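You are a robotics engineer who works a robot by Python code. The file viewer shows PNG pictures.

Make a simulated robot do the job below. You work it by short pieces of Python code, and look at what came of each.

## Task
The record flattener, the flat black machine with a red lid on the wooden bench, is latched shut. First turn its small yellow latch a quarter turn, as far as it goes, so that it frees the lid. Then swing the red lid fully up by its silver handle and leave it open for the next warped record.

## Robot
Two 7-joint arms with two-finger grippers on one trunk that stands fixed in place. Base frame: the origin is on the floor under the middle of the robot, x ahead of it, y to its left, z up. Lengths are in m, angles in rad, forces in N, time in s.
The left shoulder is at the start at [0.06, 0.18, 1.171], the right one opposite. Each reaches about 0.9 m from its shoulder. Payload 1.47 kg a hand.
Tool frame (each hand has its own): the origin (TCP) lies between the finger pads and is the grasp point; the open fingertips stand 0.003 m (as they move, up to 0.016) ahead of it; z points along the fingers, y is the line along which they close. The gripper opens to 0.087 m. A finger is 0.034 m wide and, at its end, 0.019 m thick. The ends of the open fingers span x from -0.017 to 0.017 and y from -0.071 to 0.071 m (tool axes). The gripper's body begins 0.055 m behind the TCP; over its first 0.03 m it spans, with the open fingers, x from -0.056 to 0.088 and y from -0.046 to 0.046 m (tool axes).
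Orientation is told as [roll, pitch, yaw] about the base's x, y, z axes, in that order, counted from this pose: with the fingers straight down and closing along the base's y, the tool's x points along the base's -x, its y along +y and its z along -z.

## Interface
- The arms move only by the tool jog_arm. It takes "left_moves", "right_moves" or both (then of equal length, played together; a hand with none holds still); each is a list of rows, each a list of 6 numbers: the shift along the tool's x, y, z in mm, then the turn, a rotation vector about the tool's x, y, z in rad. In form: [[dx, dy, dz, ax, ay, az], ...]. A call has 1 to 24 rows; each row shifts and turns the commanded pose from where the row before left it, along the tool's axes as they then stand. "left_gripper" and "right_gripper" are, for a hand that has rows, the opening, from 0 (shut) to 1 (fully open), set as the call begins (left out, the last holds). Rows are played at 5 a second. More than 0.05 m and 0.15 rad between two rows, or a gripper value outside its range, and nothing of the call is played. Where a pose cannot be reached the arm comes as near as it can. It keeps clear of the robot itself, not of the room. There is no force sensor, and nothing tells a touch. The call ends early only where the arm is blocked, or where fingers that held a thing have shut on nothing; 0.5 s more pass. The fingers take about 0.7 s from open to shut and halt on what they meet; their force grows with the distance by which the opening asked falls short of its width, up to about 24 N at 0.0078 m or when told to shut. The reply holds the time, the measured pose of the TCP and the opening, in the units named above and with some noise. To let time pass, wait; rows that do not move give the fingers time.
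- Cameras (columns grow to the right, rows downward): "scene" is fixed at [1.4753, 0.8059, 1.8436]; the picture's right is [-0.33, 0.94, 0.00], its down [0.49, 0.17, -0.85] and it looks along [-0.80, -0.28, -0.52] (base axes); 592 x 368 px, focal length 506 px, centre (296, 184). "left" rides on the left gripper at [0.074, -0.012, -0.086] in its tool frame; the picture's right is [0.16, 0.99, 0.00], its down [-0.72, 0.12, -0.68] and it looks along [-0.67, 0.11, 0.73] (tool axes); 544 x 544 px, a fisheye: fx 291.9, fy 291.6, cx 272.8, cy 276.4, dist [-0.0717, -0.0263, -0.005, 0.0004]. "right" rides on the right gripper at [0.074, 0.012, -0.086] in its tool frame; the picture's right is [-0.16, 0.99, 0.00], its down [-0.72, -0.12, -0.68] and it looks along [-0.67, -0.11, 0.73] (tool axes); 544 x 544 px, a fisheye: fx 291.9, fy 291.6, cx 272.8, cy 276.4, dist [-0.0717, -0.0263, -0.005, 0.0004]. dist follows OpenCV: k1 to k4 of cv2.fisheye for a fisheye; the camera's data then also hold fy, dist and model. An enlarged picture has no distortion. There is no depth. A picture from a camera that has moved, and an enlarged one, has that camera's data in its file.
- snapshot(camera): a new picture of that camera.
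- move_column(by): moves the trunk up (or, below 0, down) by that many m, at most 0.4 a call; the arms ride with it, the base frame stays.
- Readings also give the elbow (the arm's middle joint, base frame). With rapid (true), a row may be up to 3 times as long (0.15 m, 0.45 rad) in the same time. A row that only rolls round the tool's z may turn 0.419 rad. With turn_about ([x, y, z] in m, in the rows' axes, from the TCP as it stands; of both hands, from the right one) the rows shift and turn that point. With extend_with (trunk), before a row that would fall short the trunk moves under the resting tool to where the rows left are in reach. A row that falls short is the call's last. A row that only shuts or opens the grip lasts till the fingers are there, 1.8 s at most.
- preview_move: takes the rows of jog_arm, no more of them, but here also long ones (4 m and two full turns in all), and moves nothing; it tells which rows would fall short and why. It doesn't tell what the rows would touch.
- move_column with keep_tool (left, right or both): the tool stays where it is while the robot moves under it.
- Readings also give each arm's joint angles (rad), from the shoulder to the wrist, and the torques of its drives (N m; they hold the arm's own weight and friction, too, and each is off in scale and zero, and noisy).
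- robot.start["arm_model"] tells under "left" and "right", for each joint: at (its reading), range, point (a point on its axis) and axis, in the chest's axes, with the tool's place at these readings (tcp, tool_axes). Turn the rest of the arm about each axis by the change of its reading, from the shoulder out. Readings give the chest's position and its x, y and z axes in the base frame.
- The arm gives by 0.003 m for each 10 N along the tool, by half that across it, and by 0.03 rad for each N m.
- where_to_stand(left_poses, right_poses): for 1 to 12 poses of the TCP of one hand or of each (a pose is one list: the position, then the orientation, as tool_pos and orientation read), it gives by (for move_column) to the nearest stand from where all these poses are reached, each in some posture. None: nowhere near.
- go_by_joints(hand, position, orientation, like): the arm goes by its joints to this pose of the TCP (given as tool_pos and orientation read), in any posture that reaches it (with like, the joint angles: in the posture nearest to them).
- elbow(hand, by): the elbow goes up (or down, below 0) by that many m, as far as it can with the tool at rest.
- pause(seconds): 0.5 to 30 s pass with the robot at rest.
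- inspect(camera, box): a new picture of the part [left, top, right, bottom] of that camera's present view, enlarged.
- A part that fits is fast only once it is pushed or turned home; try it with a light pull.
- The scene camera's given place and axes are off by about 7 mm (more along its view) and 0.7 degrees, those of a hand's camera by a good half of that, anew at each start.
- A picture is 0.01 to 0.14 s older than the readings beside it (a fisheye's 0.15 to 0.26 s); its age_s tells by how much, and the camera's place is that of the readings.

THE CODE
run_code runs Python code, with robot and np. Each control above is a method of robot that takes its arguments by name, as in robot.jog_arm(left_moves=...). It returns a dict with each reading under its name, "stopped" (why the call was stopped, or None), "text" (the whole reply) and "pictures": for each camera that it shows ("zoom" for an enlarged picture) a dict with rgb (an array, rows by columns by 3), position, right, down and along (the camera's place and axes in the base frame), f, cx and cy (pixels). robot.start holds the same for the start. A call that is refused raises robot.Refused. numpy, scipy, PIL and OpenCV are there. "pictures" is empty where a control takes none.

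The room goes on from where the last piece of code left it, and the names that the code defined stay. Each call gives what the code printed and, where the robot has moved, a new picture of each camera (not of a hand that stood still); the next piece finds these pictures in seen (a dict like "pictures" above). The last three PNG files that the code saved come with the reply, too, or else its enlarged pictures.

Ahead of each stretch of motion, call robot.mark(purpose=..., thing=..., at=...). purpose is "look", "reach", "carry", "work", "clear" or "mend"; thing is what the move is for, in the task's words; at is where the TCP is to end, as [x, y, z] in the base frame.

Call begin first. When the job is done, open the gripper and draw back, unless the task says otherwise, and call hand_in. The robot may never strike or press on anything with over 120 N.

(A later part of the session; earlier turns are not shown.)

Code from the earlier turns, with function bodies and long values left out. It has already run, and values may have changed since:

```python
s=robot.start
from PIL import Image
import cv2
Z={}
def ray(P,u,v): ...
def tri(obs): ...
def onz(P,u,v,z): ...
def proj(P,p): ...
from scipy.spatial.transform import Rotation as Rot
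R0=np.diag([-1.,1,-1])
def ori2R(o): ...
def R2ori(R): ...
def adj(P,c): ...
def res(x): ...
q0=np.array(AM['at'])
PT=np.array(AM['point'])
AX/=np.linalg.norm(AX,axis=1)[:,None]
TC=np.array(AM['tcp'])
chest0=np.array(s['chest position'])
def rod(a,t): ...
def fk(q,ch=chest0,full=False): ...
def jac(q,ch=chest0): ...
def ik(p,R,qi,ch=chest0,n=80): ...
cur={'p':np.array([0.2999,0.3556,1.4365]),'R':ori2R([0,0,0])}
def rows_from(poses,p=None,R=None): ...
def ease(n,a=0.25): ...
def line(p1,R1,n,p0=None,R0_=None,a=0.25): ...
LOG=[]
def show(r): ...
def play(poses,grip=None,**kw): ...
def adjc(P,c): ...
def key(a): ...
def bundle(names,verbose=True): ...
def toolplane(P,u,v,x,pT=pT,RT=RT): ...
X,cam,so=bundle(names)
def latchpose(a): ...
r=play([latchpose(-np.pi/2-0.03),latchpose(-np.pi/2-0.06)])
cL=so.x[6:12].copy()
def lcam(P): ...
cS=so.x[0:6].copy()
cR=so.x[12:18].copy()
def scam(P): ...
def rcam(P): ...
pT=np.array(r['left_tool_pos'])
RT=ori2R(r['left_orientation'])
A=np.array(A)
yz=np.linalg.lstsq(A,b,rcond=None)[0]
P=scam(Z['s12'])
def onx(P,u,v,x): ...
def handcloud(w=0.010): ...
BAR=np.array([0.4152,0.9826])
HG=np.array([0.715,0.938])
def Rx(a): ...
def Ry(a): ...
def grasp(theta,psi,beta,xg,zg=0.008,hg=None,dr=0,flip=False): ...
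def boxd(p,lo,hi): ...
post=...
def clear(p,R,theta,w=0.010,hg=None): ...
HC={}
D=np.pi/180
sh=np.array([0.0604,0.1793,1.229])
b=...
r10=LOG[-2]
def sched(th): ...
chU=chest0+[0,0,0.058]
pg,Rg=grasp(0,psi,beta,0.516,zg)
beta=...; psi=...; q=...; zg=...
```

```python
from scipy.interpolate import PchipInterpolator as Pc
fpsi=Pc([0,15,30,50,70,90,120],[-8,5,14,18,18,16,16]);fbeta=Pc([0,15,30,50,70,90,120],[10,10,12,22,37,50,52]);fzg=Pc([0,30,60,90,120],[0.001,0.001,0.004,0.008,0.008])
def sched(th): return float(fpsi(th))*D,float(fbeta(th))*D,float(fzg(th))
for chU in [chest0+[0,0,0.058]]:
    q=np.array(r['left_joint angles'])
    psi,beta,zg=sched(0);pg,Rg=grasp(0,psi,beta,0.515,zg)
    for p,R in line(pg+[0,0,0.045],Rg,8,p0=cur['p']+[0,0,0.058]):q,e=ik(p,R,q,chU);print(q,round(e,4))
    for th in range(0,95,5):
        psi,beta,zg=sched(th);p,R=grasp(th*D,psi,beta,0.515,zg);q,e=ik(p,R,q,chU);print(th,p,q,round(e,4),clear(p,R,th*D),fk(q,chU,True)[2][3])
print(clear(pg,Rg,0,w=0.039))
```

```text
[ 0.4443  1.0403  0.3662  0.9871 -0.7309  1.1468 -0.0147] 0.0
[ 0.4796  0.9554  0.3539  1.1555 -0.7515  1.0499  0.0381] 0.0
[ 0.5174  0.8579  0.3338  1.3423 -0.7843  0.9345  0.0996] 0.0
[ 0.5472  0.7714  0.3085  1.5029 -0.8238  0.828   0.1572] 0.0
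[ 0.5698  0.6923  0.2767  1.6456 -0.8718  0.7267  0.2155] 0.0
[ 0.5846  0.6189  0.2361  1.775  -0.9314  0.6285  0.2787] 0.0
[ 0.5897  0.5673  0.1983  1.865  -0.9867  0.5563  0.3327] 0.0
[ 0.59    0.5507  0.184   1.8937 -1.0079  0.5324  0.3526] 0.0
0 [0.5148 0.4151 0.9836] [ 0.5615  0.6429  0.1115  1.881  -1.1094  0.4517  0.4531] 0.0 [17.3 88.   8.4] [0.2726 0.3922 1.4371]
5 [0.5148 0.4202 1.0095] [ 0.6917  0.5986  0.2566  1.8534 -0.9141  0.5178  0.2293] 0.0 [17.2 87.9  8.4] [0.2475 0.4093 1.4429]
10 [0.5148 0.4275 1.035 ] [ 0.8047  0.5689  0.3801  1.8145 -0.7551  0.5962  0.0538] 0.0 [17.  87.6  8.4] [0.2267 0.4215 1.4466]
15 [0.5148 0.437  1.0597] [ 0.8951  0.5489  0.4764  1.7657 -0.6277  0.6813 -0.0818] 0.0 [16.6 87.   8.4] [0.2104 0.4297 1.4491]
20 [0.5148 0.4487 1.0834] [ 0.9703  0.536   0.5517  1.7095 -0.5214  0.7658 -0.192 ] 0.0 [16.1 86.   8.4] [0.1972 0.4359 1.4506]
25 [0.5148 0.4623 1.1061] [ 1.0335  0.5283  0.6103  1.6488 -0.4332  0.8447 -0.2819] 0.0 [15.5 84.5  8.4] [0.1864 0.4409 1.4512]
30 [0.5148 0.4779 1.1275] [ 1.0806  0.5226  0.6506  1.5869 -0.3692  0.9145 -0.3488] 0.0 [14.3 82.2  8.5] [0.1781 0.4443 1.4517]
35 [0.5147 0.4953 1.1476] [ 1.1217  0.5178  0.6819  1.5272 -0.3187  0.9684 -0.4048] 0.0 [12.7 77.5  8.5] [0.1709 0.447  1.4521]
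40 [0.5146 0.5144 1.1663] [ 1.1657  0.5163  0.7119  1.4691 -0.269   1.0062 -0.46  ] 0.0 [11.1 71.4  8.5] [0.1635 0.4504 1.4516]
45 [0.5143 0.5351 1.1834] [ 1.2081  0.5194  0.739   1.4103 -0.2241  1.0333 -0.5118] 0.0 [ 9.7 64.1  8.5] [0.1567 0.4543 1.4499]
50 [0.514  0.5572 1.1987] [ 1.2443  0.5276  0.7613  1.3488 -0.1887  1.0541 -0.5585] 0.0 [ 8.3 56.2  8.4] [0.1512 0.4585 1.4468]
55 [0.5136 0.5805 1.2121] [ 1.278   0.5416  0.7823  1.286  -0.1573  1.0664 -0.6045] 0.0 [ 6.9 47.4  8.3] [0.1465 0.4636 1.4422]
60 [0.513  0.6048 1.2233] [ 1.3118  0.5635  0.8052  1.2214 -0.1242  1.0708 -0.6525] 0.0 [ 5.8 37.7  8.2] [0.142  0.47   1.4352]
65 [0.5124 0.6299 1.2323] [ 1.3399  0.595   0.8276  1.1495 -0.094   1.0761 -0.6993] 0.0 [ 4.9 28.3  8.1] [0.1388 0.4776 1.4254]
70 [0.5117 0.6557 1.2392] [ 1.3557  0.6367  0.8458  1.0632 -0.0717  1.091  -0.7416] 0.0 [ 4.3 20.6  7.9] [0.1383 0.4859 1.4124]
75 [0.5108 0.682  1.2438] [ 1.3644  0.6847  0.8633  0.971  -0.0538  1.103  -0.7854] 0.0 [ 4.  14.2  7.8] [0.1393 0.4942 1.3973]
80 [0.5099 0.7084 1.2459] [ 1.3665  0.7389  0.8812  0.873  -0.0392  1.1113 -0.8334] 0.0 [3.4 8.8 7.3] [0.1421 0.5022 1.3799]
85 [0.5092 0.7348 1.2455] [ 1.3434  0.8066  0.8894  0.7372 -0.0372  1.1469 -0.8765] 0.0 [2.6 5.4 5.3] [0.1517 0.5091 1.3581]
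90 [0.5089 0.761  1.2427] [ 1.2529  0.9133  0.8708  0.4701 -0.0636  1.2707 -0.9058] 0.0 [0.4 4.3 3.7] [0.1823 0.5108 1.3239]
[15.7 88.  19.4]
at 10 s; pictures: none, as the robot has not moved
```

```python
robot.mark(purpose='clear',thing='yellow latch',at=[0.694,0.366,1.025])
r=play([(cur['p'],cur['R'])],grip=0.45)
r=robot.move_column(by=0.057);cur['p']=cur['p']+[0,0,0.057];show(r);print(r['text'])
assert r['left_tool_pos'][2]>1.018
robot.mark(purpose='reach',thing='silver handle of the red lid',at=[float(a) for a in pg])
pre=pg-0.045*Rg[:,2]
r=play(line(pre,Rg,7))
```

```text
t 11.2 stopped None pos [0.693, 0.366, 0.9688] ori [-0.001, -0.003, -0.064] w 0.0413
 q [0.431, 1.072, 0.37, 0.927, -0.724, 1.178, -0.038] 
 tau [-7.18, -25.52, 4.81, -6.03, 0.03, 0.11, -0.04] elbow [0.3711, 0.3486, 1.2629] chest [0.0302, -0.0002, 1.1706]
 cmd [0.6939 0.3655 0.9675] [ 0.    0.   -0.06]
t 12.4 stopped None pos [0.6943, 0.3658, 1.0243] ori [-0.002, -0.001, -0.063] w 0.0413
 q [0.447, 1.077, 0.407, 0.925, -0.757, 1.19, -0.026] 
 tau [-8.14, -25.42, 5.36, -6.11, 0.07, 0.23, 0.0] elbow [0.3716, 0.3498, 1.3144] chest [0.0299, 0.0004, 1.229]
 cmd [0.6939 0.3655 1.0245] [ 0.    0.   -0.06]
time_s: 12.4
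left_tool_pos: [0.6943, 0.3658, 1.0243]
left_orientation: [-0.002, -0.001, -0.063]
left_width: 0.0413
left_joint angles: [0.447, 1.077, 0.407, 0.925, -0.757, 1.19, -0.026]
left_joint torques: [-8.14, -25.42, 5.36, -6.11, 0.07, 0.23, 0.0]
left_elbow: [0.3716, 0.3498, 1.3144]
right_tool_pos: [0.3869, 0.0764, 1.4747]
right_orientation: [-0.001, 0.001, 0.0]
right_width: 0.087
right_joint angles: [-0.705, 0.389, 0.248, 1.299, -0.298, 1.749, 0.939]
right_joint torques: [-3.96, -10.62, 2.73, -8.15, -0.01, -0.01, -0.08]
right_elbow: [0.1868, -0.1781, 1.572]
trunk travel left (down, up): [-0.228, 0.002]
chest position: [0.0299, 0.0004, 1.229]
chest axes: [[1.0, 0.0, -0.0003], [0.0, 1.0, -0.0001], [0.0003, 0.0001, 1.0]]
t 14.3 stopped None pos [0.5055, 0.4081, 1.0284] ori [0.141, -0.169, -0.028] w 0.0413
 q [0.607, 0.538, 0.208, 1.934, -1.052, 0.531, 0.4] 
 tau [-4.97, -18.69, 4.27, -4.63, -0.25, -0.14, 0.07] elbow [0.2424, 0.3931, 1.4639] chest [0.0296, 0.0003, 1.2294]
 cmd [0.507  0.4089 1.0275] [ 0.1418 -0.1728 -0.0245]
at 14 s; pictures: scene, right, left
```

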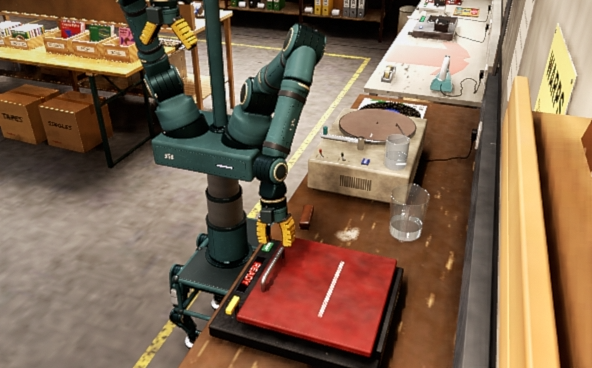

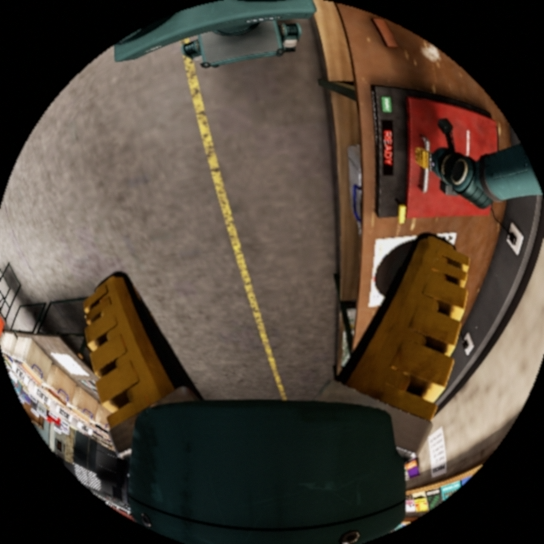

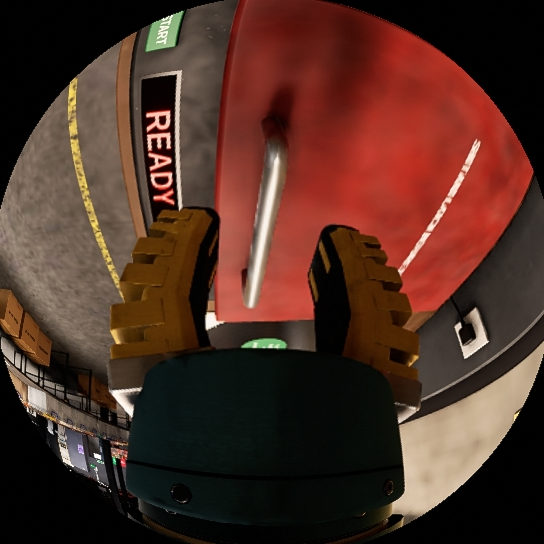

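```python
def overlay(P,P3,name,sc=2,col=(0,255,0)):
    im=cv2.resize(P['rgb'],None,fx=sc,fy=sc,interpolation=cv2.INTER_CUBIC)
    for p in P3:
        u,v=proj(P,p)*sc
        if abs(u)<5000 and abs(v)<5000:cv2.circle(im,(int(u),int(v)),3,col,-1)
    Image.fromarray(im).save(name)
Z['l14']=robot.inspect(camera='left',box=[160,100,380,320])['pictures']['zoom']
overlay(lcam(Z['l14']),[[x,*BAR] for x in np.arange(0.495,0.61,0.02)]+list(post[::3])+[[x,0.386,0.945] for x in np.arange(0.45,0.7,0.03)],'a.png')
Z['s14']=robot.inspect(camera='scene',box=[200,265,296,325])['pictures']['zoom']
Image.fromarray(Z['s14']['rgb']).save('b.png')
Z['s15']=robot.inspect(camera='scene',box=[335,315,415,368])['pictures']['zoom']
Image.fromarray(Z['s15']['rgb']).point(lambda v:255*(v/255)**0.5).save('c.png')
```

```text
at 14 s; pictures: a.png, b.png, c.png
```

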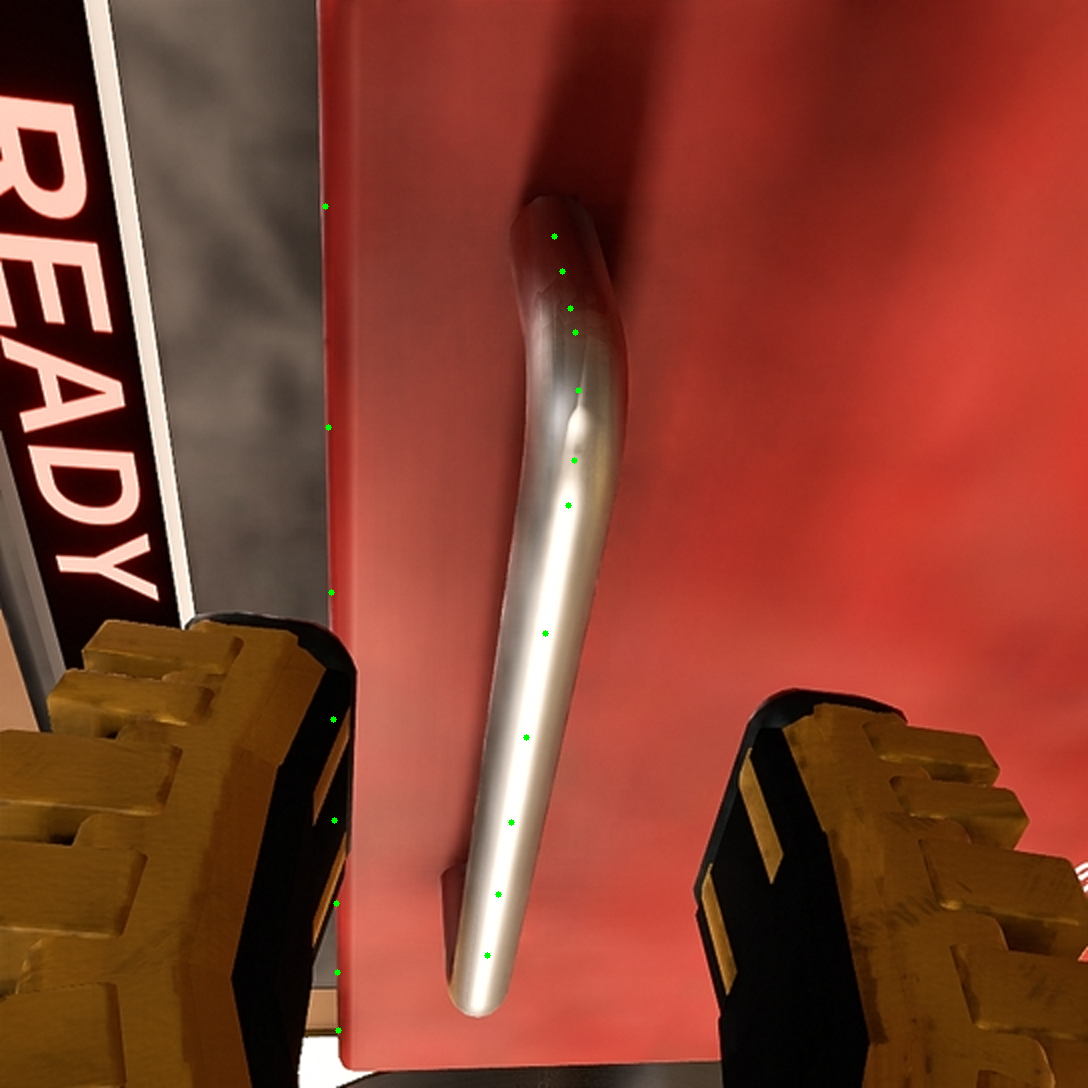

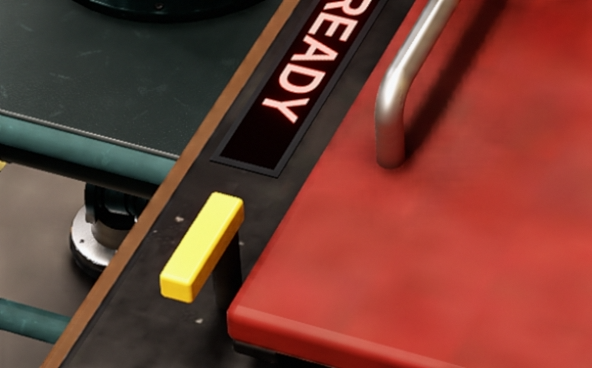

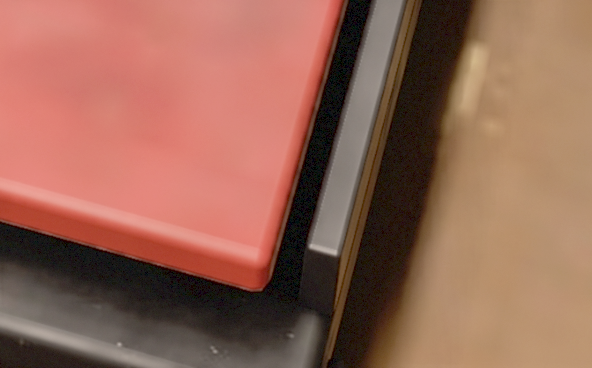

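```python
r=play(line(pg,Rg,4))
r=play([(cur['p'],cur['R'])],grip=0.0)
Z['l16']=robot.inspect(camera='left',box=[160,130,380,350])['pictures']['zoom']
overlay(lcam(Z['l16']),[[x,*BAR] for x in np.arange(0.495,0.61,0.02)]+list(post[::3])+[[x,0.386,0.945] for x in np.arange(0.45,0.7,0.03)],'a.png')
Z['s16']=robot.inspect(camera='scene',box=[230,235,326,295])['pictures']['zoom']
Image.fromarray(Z['s16']['rgb']).save('b.png')
```

```text
t 15.6 stopped None pos [0.5159, 0.4146, 0.9839] ori [0.142, -0.171, -0.029] w 0.0413
 q [0.585, 0.644, 0.145, 1.88, -1.126, 0.469, 0.459] 
 tau [-4.68, -19.32, 4.25, -4.96, 0.01, 0.09, -0.04] elbow [0.2708, 0.3925, 1.4365] chest [0.0294, 0.0001, 1.2294]
 cmd [0.5148 0.4151 0.9836] [ 0.1418 -0.1728 -0.0245]
t 16.5 stopped None pos [0.5158, 0.4154, 0.9845] ori [0.142, -0.171, -0.029] w 0.0064
 q [0.586, 0.642, 0.147, 1.881, -1.126, 0.469, 0.457] 
 tau [-4.03, -18.53, 2.86, -4.47, -0.32, 0.08, 0.08] elbow [0.2682, 0.3965, 1.4382] chest [0.0284, -0.0004, 1.2281]
 cmd [0.5148 0.4151 0.9836] [ 0.1418 -0.1728 -0.0245]
at 17 s; pictures: scene, left, a.png, b.png
```

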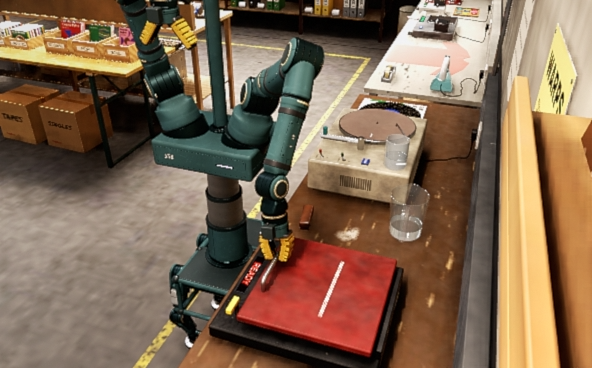

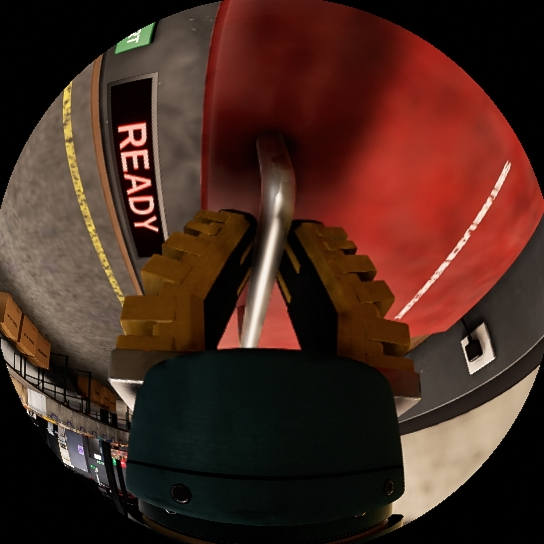

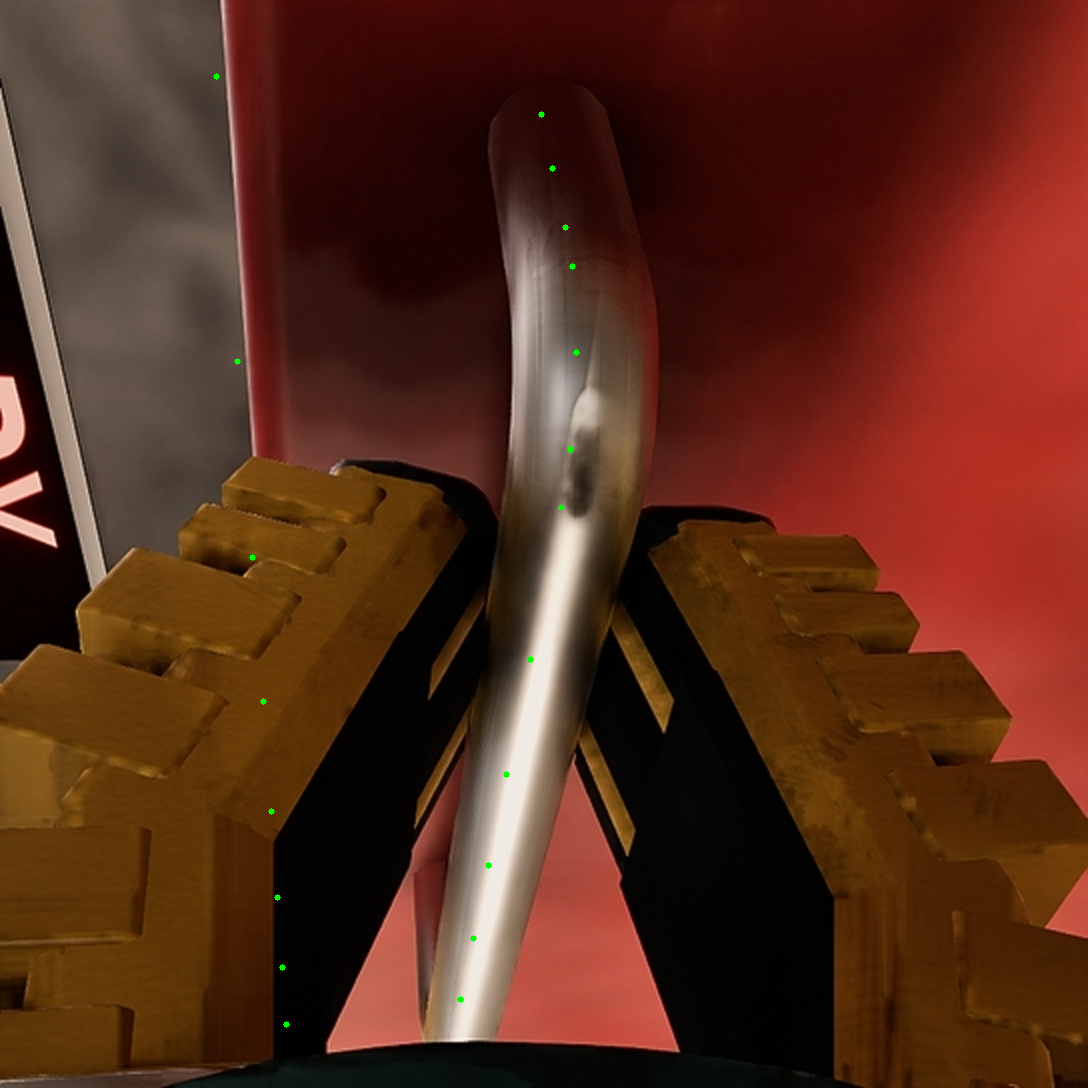

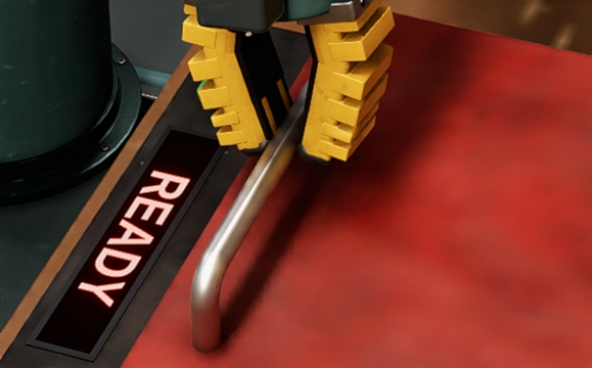

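```python
XG=0.515
def lidpose(th,dr=0):
    psi,beta,zg=sched(th);return grasp(th*D,psi,beta,XG,zg,dr=dr)
def lidpts(th,hg=None):
    hg=HG if hg is None else hg
    h=np.r_[0,hg];c=np.array([[x,y,z] for x in(0.382,0.717) for y in(0.387,0.713) for z in(0.945,)]+[[x,*BAR] for x in(0.55,0.6)])
    return (c-h)@Rx(-th*D).T+h
robot.mark(purpose='work',thing='red lid, by its silver handle',at=[float(a) for a in lidpose(88)[0]])
poses=[lidpose(18*t) for t in ease(7)]
r=play(poses)
Z['s17']=robot.inspect(camera='scene',box=[195,200,425,368])['pictures']['zoom']
overlay(scam(Z['s17']),lidpts(18),'a.png')
Z['s18']=robot.inspect(camera='scene',box=[335,315,415,368])['pictures']['zoom']
Image.fromarray(Z['s18']['rgb']).point(lambda v:255*(v/255)**0.5).save('b.png')
Z['l17']=robot.inspect(camera='left',box=[160,130,380,350])['pictures']['zoom']
Image.fromarray(np.hstack([Z['l16']['rgb'],Z['l17']['rgb']])).save('c.png')
```

```text
t 17.9 stopped stopped in row 4 (left hand): the held thing left the tool; the commanded pose is now the measured one pos [0.5149, 0.4282, 1.0345] ori [-0.015, -0.176, 0.004] w 0.0
 q [0.815, 0.572, 0.394, 1.813, -0.777, 0.599, 0.072] 
 tau [-4.54, -19.85, 5.25, -4.99, -0.02, -0.18, 0.04] elbow [0.2273, 0.4222, 1.4432] chest [0.0284, 0.0001, 1.2281]
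 cmd [0.5148 0.4438 1.074 ] [-0.1267 -0.1751  0.0222]
at 18 s; pictures: scene, left, a.png, b.png, c.png
```

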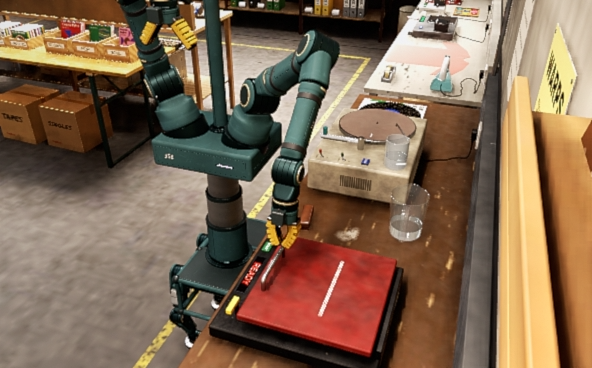

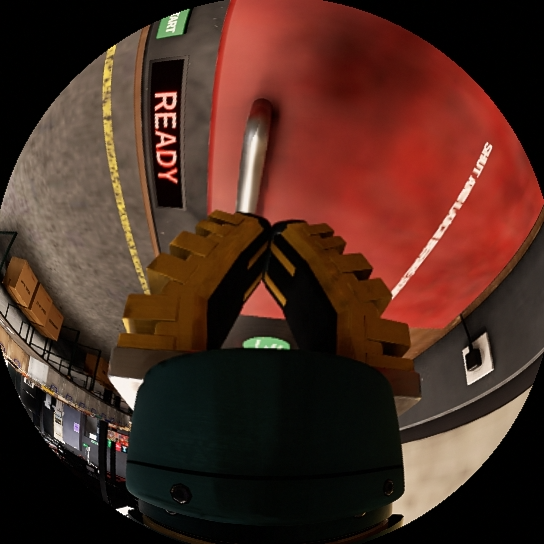

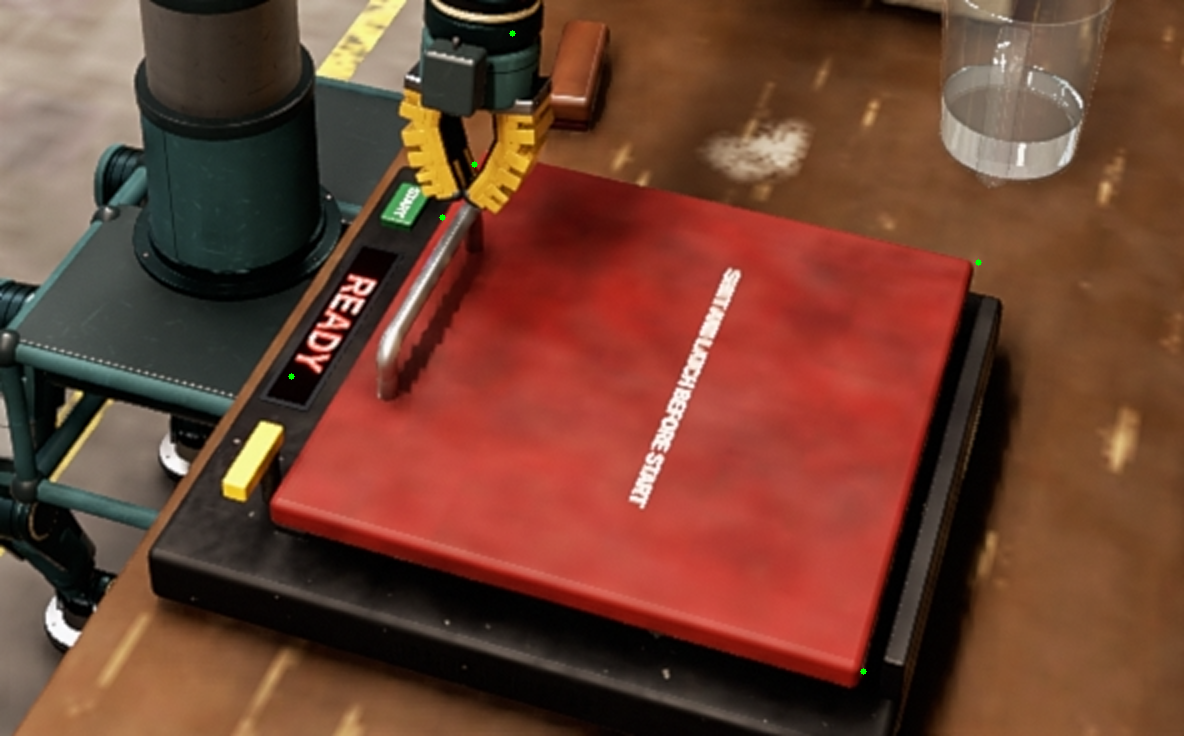

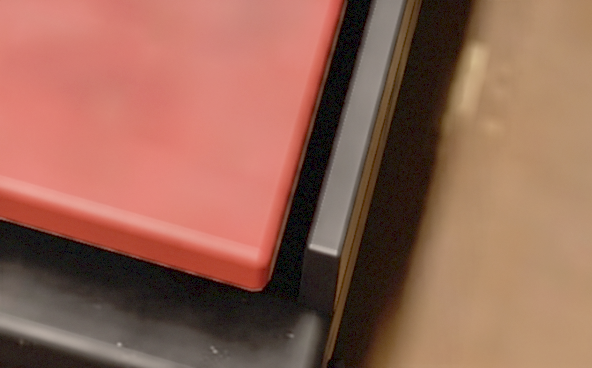

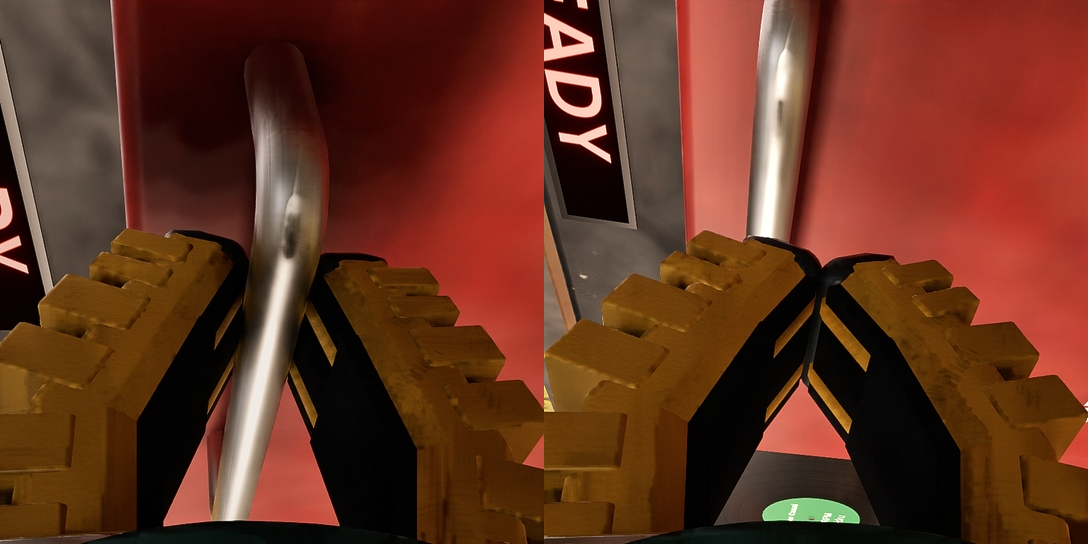

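```python
def resync(r):
    cur['p']=np.array(r['left_tool_pos']);cur['R']=ori2R(r['left_orientation'])
resync(r)
Z['s19']=robot.inspect(camera='scene',box=[200,265,296,325])['pictures']['zoom']
Image.fromarray(np.vstack([Z['s14']['rgb'],Z['s19']['rgb'],np.clip(128+2*(Z['s19']['rgb'].astype(int)-Z['s14']['rgb']),0,255).astype(np.uint8)])).save('a.png')
Z['r19']=robot.inspect(camera='right',box=[375,180,435,240])['pictures']['zoom']
Image.fromarray(Z['r19']['rgb']).save('b.png')
Z['s20']=robot.inspect(camera='scene',box=[205,285,269,325])['pictures']['zoom']
Image.fromarray(Z['s20']['rgb']).resize((1184,736),Image.LANCZOS).point(lambda v:255*(v/255)**0.6).save('c.png')
for u,v in[(217,192),(243,198),(191,287),(160,280)]:print(onz(scam(Z['s14']),u,v,0.9595))
print(r['text'])
```

```text
[0.6729 0.3627 0.9595]
[0.6724 0.3739 0.9595]
[0.7229 0.3754 0.9595]
[0.7236 0.3625 0.9595]
time_s: 17.9
left_tool_pos: [0.5149, 0.4282, 1.0345]
left_orientation: [-0.015, -0.176, 0.004]
left_width: 0.0
left_joint angles: [0.815, 0.572, 0.394, 1.813, -0.777, 0.599, 0.072]
left_joint torques: [-4.54, -19.85, 5.25, -4.99, -0.02, -0.18, 0.04]
left_elbow: [0.2273, 0.4222, 1.4432]
right_tool_pos: [0.3852, 0.0757, 1.476]
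right_orientation: [-0.001, 0.001, 0.0]
right_width: 0.087
right_joint angles: [-0.705, 0.389, 0.248, 1.299, -0.298, 1.747, 0.939]
right_joint torques: [-3.87, -10.7, 2.44, -8.05, -0.01, -0.15, -0.01]
right_elbow: [0.1855, -0.1798, 1.573]
left joints allow a turn about the tool's z of: [3.316, -4.363]
trunk travel left (down, up): [-0.228, 0.002]
chest position: [0.0284, 0.0001, 1.2281]
chest axes: [[1.0, 0.0, 0.0002], [0.0, 1.0, -0.0002], [-0.0002, 0.0002, 1.0]]
stopped in row 4 (left hand): the held thing left the tool; the commanded pose is now the measured one
at 18 s; pictures: a.png, b.png, c.png
```

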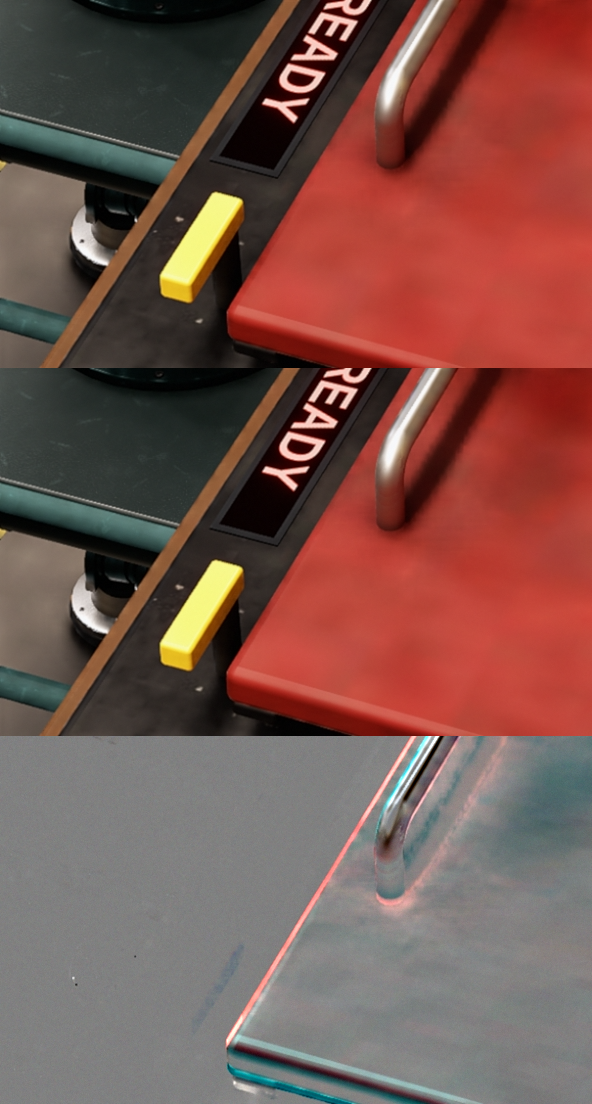

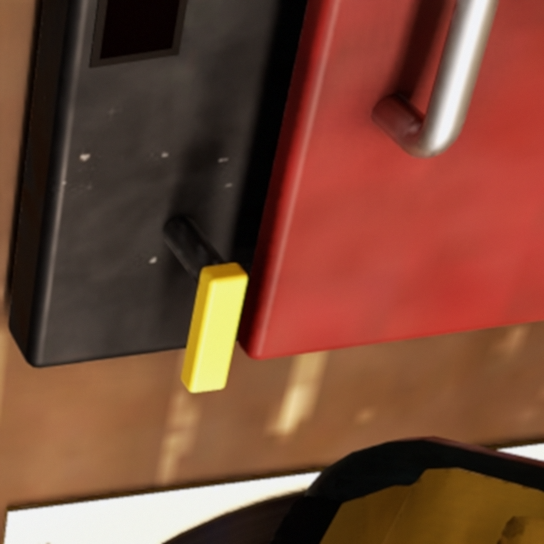

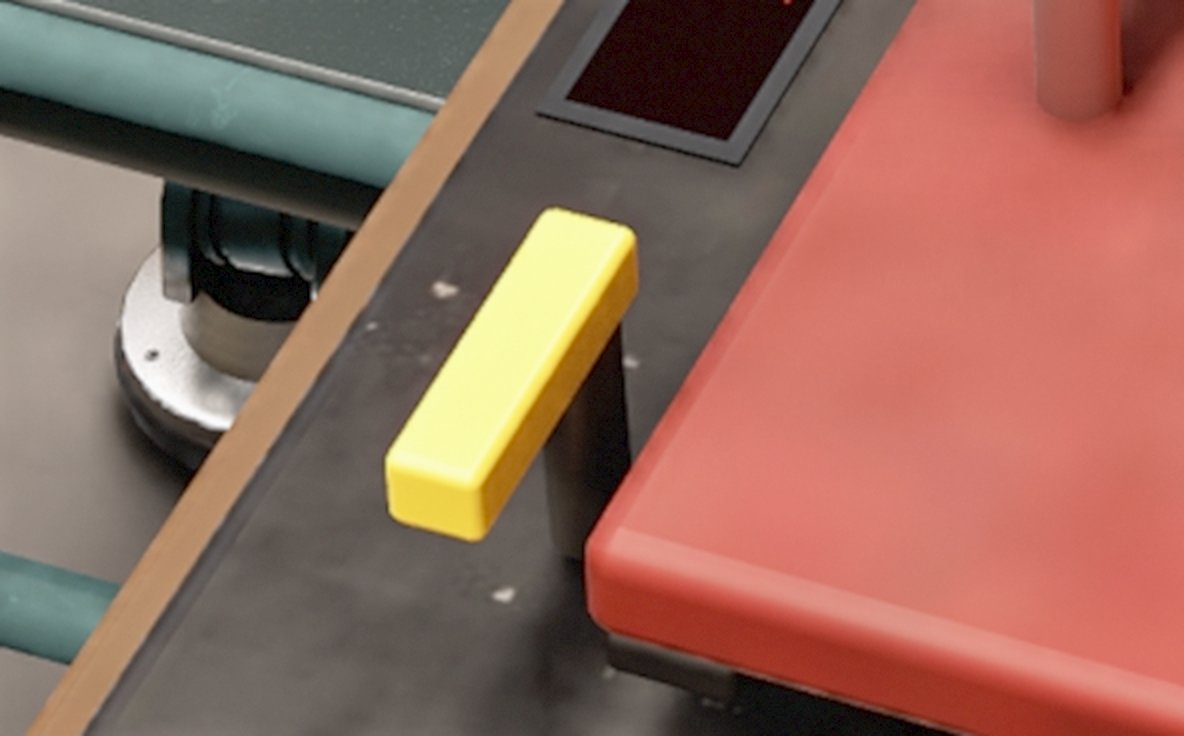

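```python
def shift(Pa,Pb,box):
    l,t,rr,b=box;a=Pa['rgb'][t:b,l:rr];m=cv2.matchTemplate(Pb['rgb'],a,cv2.TM_CCOEFF_NORMED);_,mx,_,(x,y)=cv2.minMaxLoc(m)
    f=lambda a,b,c:0.5*(a-c)/(a-2*b+c)
    return np.array([x-l+f(*m[y,x-1:x+2]),y-t+f(*m[y-1:y+2,x])]),mx
print(shift(Z['s14'],Z['s19'],(365,60,415,175)),shift(Z['s14'],Z['s19'],(225,300,300,345)))
def onlid(p,th,hg=None):
    h=np.r_[0,HG if hg is None else hg];return (np.array(p)-h)@Rx(-th*D).T+h
P=scam(Z['s19'])
for p in([0.621,0.4152,0.96],[0.717,0.39,0.94]):print(proj(P,onlid(p,1))-proj(P,p))
for phi in(20,25,30,35,40,50,60,70):
    print(phi,[clear(*grasp(0,-phi*D,3*D,XG,-0.004),0,w=w) for w in(0.024,0.001)])
q=np.array(r['left_joint angles'])
for phi in(10,20,30,40):
    q,e=ik(*grasp(0,-phi*D,3*D,XG,-0.004),q,chU);print(q,e,fk(q,chU,True)[2][3])
```

```text
(array([ 0.6689, -6.4653], dtype=float32), 0.9947995543479919) (array([-0.4922, -6.7684], dtype=float32), 0.994092583656311)
[ 0.5817 -9.2518]
[ -0.6256 -10.3015]
20 [array([ 7.4, 79.8, 13.7]), array([11.5, 79.8,  6.4])]
25 [array([ 5.1, 76.4, 13.7]), array([10.1, 76.4,  6.4])]
30 [array([ 3. , 72.9, 13.6]), array([ 8.9, 72.9,  6.4])]
35 [array([ 1.1, 69.3, 13.6]), array([ 8. , 69.3,  6.3])]
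40 [array([-0.4, 65.5, 13.5]), array([ 7.2, 65.5,  6.3])]
50 [array([-2.8, 57.7, 13.5]), array([ 6.4, 57.7,  6.2])]
60 [array([-3.9, 49.6, 13.4]), array([ 6.4, 49.6,  6.2])]
70 [array([-3.7, 41.4, 13.4]), array([ 7. , 41.4,  6.2])]
[ 0.5565  0.6915  0.1485  1.8066 -1.0569  0.6249  0.4087] 1.5689304941760764e-07 [0.2847 0.3922 1.4241]
[ 0.3955  0.7047  0.002   1.8501 -1.2716  0.6449  0.6717] 3.292567747293628e-06 [0.3044 0.3616 1.4313]
[ 0.2697  0.7433 -0.1014  1.8793 -1.4559  0.7232  0.9022] 2.229937164343535e-06 [0.3233 0.3344 1.4303]
[ 0.1755  0.8004 -0.1721  1.8932 -1.5844  0.8407  1.0757] 2.086855908046564e-07 [0.3418 0.3101 1.4224]
at 18 s; pictures: none, as the robot has not moved
```

```python
th0=0.7
def gp(th,phi,beta=3,zg=-0.004,dr=0,xg=None): return grasp(th*D,(th-phi)*D,beta*D,XG if xg is None else xg,zg,dr=dr)
pg,Rg=gp(th0,28)
pre=pg-0.034*Rg[:,2]
robot.mark(purpose='mend',thing='silver handle of the red lid',at=[float(a) for a in pg])
poses=line(pre,Rg,5,a=0.2)+line(pg,Rg,4,p0=pre,R0_=Rg,a=0.2)
r=play(poses,grip=0.25)
Z['l21']=robot.inspect(camera='left',box=[160,130,380,350])['pictures']['zoom']
def marks(th): return onlid([[x,*BAR] for x in np.arange(0.495,0.61,0.02)]+list(post[::3])+[[x,0.386,0.945] for x in np.arange(0.39,0.72,0.03)],th)
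overlay(lcam(Z['l21']),marks(th0),'a.png')
Z['s21']=robot.inspect(camera='scene',box=[230,235,326,295])['pictures']['zoom']
Image.fromarray(Z['s21']['rgb']).save('b.png')
```

```text
t 20.2 stopped None pos [0.5161, 0.4174, 0.9817] ori [0.475, -0.047, -0.024] w 0.0239
 q [0.333, 0.723, -0.03, 1.869, -1.415, 0.724, 0.834] 
 tau [-6.02, -19.54, 3.15, -4.16, -0.31, 0.52, 0.08] elbow [0.3108, 0.3483, 1.4282] chest [0.0287, -0.0001, 1.228]
 cmd [0.5152 0.4176 0.9827] [ 0.477  -0.0465 -0.024 ]
at 20 s; pictures: scene, left, a.png, b.png
```

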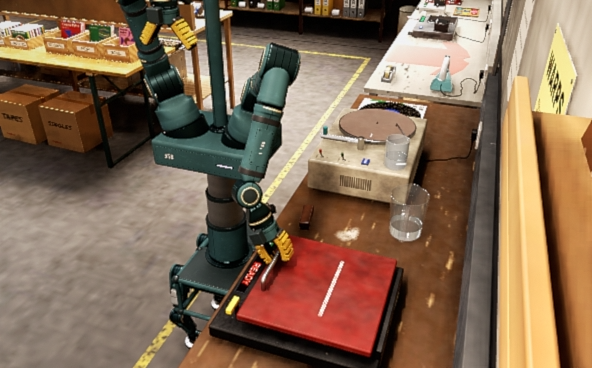

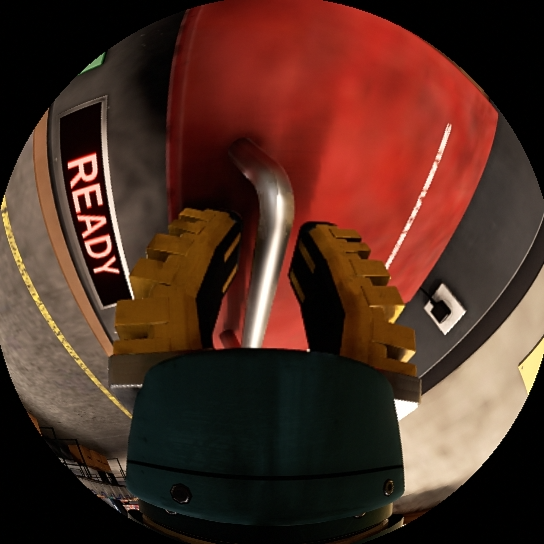

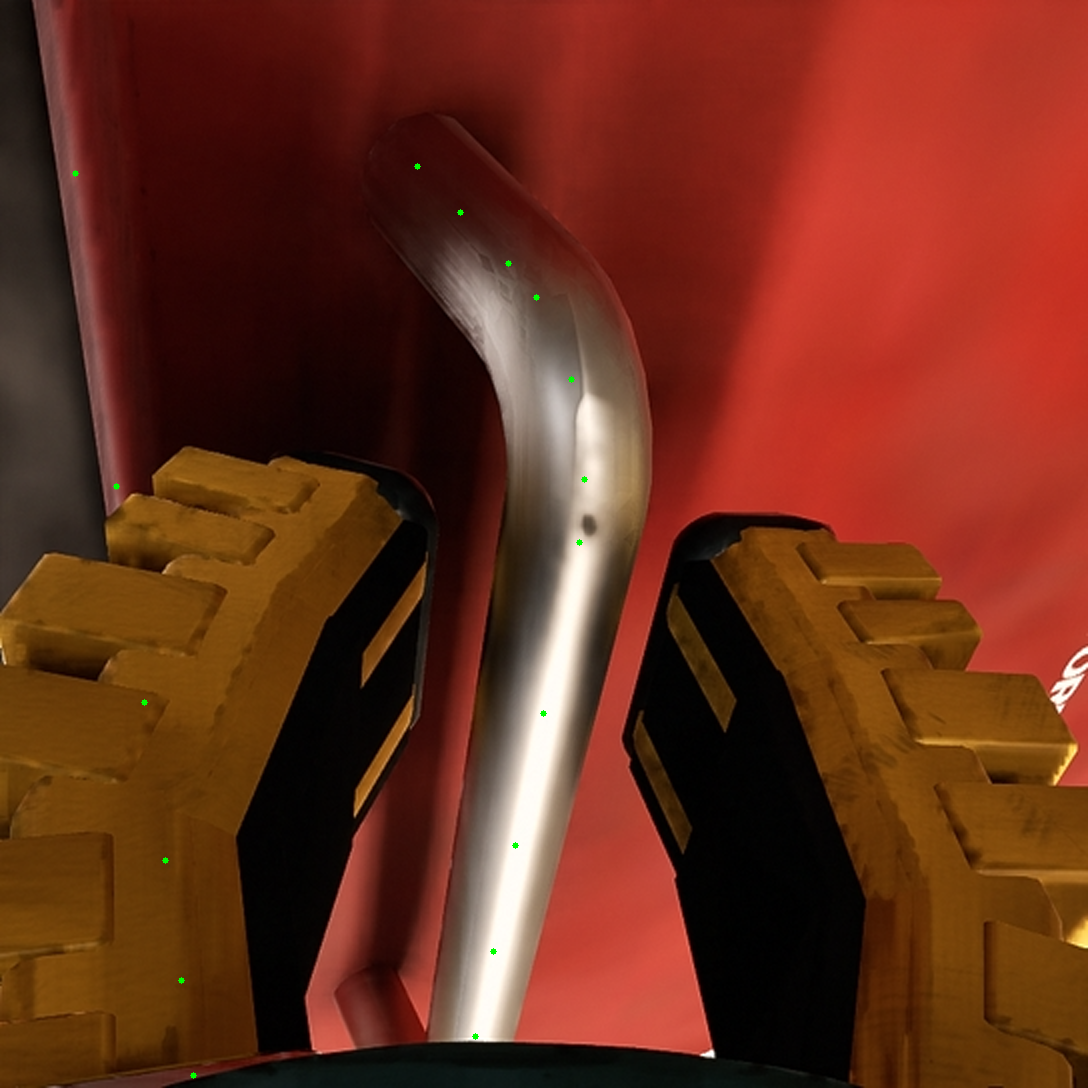

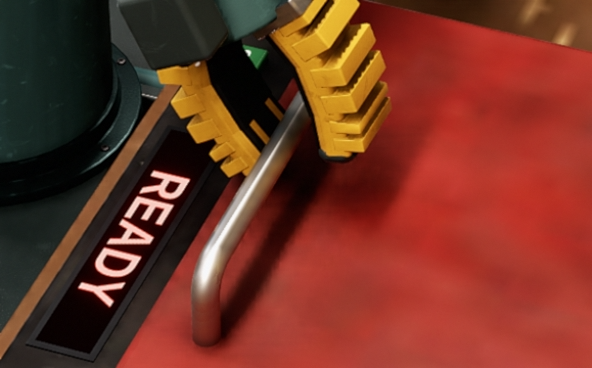

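```python
r=play([gp(th0,28),gp(th0,30),gp(th0,35),gp(th0,41),gp(th0,45)],grip=0.0)
rA=r
Z['s22']=robot.inspect(camera='scene',box=[200,265,296,325])['pictures']['zoom']
Z['l22']=robot.inspect(camera='left',box=[160,130,380,350])['pictures']['zoom']
print('lid',shift(Z['s14'],Z['s22'],(225,300,300,345)))
if not r['stopped']:
    robot.mark(purpose='work',thing='red lid, by its silver handle',at=[0.51,0.75,1.24])
    r=play([gp(1.2,45),gp(1.7,45),gp(2.2,45)])
    Z['s23']=robot.inspect(camera='scene',box=[200,265,296,325])['pictures']['zoom']
    Z['l23']=robot.inspect(camera='left',box=[160,130,380,350])['pictures']['zoom']
    print('lid',shift(Z['s14'],Z['s23'],(225,300,300,345)))
    J=jac(np.array(r['left_joint angles']),chU)
    print('force',np.linalg.lstsq(J[:3].T,np.array(r['left_joint torques'])-rA['left_joint torques'],rcond=None)[0])
    Image.fromarray(np.hstack([Z['l22']['rgb'],Z['l23']['rgb']])).save('a.png')
    Image.fromarray(np.hstack([Z['s22']['rgb'],Z['s23']['rgb']])).save('b.png')
```

```text
t 22.0 stopped None pos [0.5174, 0.4176, 0.9809] ori [0.766, -0.033, -0.042] w 0.0071
 q [0.204, 0.817, -0.117, 1.894, -1.648, 0.941, 1.115] 
 tau [-5.33, -25.04, 0.01, -7.02, -0.95, 2.82, 0.06] elbow [0.3404, 0.314, 1.4134] chest [0.0312, -0.0006, 1.2284]
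 cmd [0.5152 0.4186 0.9834] [ 0.7739 -0.0375 -0.0366]
lid (array([-0.4742, -6.0656], dtype=float32), 0.9950477480888367)
t 22.9 stopped None pos [0.5153, 0.4184, 0.9843] ori [0.743, -0.033, -0.043] w 0.0045
 q [0.209, 0.798, -0.11, 1.901, -1.63, 0.925, 1.093] 
 tau [-4.62, -31.3, -1.95, -9.69, -1.49, 4.65, 0.06] elbow [0.3398, 0.3171, 1.4186] chest [0.0319, 0.0001, 1.2285]
 cmd [0.5152 0.4198 0.9911] [ 0.7477 -0.0384 -0.0356]
lid (array([-0.7338, -8.7806], dtype=float32), 0.9958073496818542)
force [-0.8125  4.6686 11.3757]
at 23 s; pictures: scene, left, a.png, b.png
```

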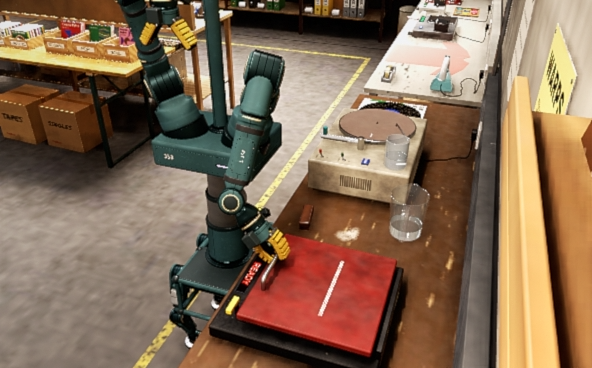

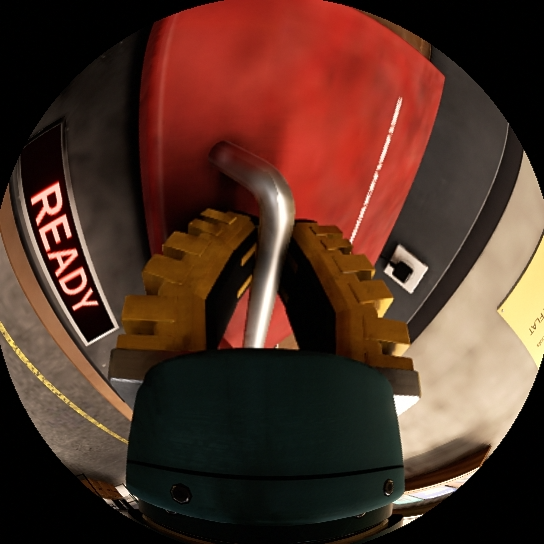

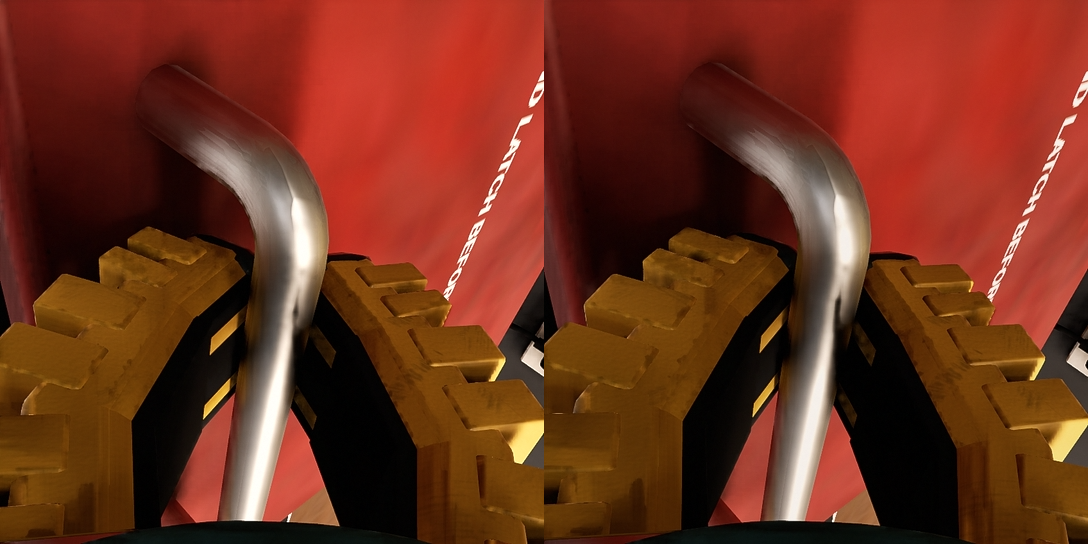

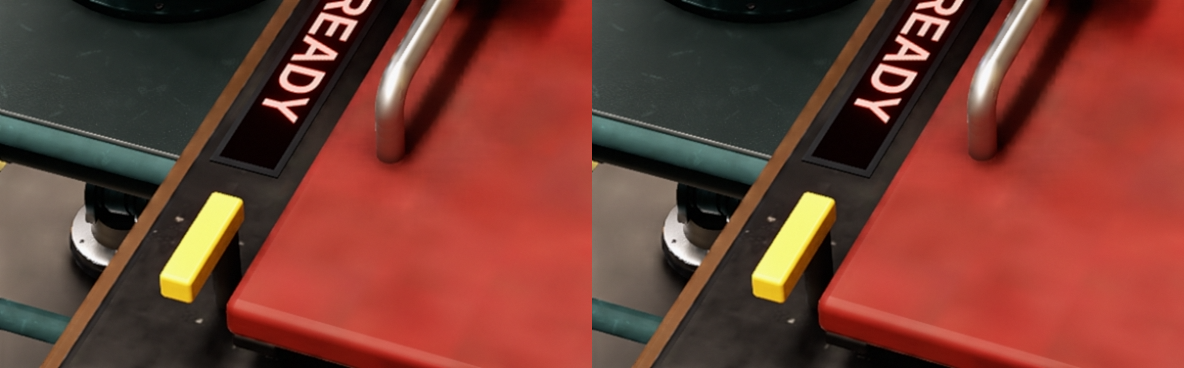

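```python
def linkR(q):
    R=np.eye(3);out=[]
    for i in range(7):R=R@rod(AX[i],q[i]-q0[i]);out.append(R)
    return out
def greg(q):
    p,R,P,A=fk(q,chU,True);Rs=linkR(q);Y=np.zeros((7,21));g=np.array([0,0,9.81])
    for i in range(7):
        for k in range(3):
            for j in range(i+1):Y[j,3*i+k]=A[j]@np.cross(Rs[i][:,k],g)
    return Y
free=[s]+[x for x in LOG if x['left_width']>0.02 or x['left_width']==0]
print(len(free))
ends=np.vstack([PT[1:],TC]);prior=np.concatenate([(ends[i]-PT[i])*m for i,m in enumerate([8,6.5,5,3.2,2,1.0,0.3])])
def gfit(free):
    Y=np.vstack([greg(np.array(x['left_joint angles'])) for x in free]);T=np.concatenate([x['left_joint torques'] for x in free])
    w=np.tile([1,1,1,1,4,4,8],len(free));Yw=Y*w[:,None]
    th=prior+np.linalg.solve(Yw.T@Yw+25*np.eye(21),Yw.T@((T-Y@prior)*w));return th,(T-Y@th).reshape(-1,7)
GP,e=gfit(free);print(e)
def force(x):
    q=np.array(x['left_joint angles']);dt=np.array(x['left_joint torques'])-greg(q)@GP;J=jac(q,chU);w=np.array([1,1,1,1.5,4,4,4])
    F=np.linalg.lstsq(J[:3].T*w[:,None],dt*w,rcond=None)[0];return np.round(F,1),np.round(dt-J[:3].T@F,2)
for x in LOG[-5:]:print(x['time_s'],force(x))
x=robot.inspect(camera='scene',box=[200,265,296,325]);print(x['text']);Z['s24']=x['pictures']['zoom']
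print('lid',shift(Z['s14'],Z['s24'],(225,300,300,345)))
print('handle',[shift(Z['s14'],Z[k],(365,60,415,175))[0] for k in('s19','s22','s23','s24')],shift(Z['s16'],Z['s21'],(180,250,235,360)))
```

```text
8
[[-0.2436  0.026   0.1248 -0.15   -0.0251 -0.0063 -0.0101]
 [ 0.0513  0.1896 -0.0111  0.0396  0.0482 -0.045  -0.0299]
 [ 0.3332 -0.4067  0.009   0.1389  0.0046 -0.035   0.07  ]
 [ 0.7387 -0.2963 -0.1311  0.0638  0.0177  0.0101 -0.04  ]
 [-0.1811 -0.047   0.0114  0.2299 -0.1274 -0.0679  0.054 ]
 [ 0.4761  0.3094  0.1717 -0.4754  0.1224  0.1512 -0.0561]
 [ 0.1264 -0.1721 -0.0219  0.0416 -0.0266 -0.0197  0.0283]
 [-0.2057 -0.0231  0.2936  0.2677 -0.0191  0.0315  0.0622]]
16.5 (array([ 0.6,  2. , -3.5]), array([-0.13, -0.02, -0.03,  0.11, -0.09, -0.  ,  0.06]))
17.9 (array([-0. ,  0.1,  0.1]), array([ 0.08, -0.09,  0.01,  0.09, -0.01, -0.03,  0.03]))
20.2 (array([-0.4, -0.5,  0.5]), array([-0.01,  0.06,  0.12,  0.11, -0.07,  0.02,  0.06]))
22.0 (array([-0.2,  5.2, 10.3]), array([ 0.16,  0.2 ,  0.34, -0.41,  0.14,  0.03,  0.04]))
22.9 (array([-1.5,  9.4, 21.7]), array([ 0.37, -0.13,  0.37, -0.57,  0.24, -0.03,  0.04]))
6.13 times; it has an f, cx and cy of its own
lid (array([-0.7351, -8.7794], dtype=float32), 0.9957997798919678)
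handle [array([ 0.6689, -6.4653], dtype=float32), array([ 0.848 , -5.8821], dtype=float32), array([ 0.867 , -8.1539], dtype=float32), array([ 0.8662, -8.1507], dtype=float32)] (array([ 0.7618, -6.2003], dtype=float32), 0.9942877292633057)
at 23 s; pictures: 081_zoom.png
```

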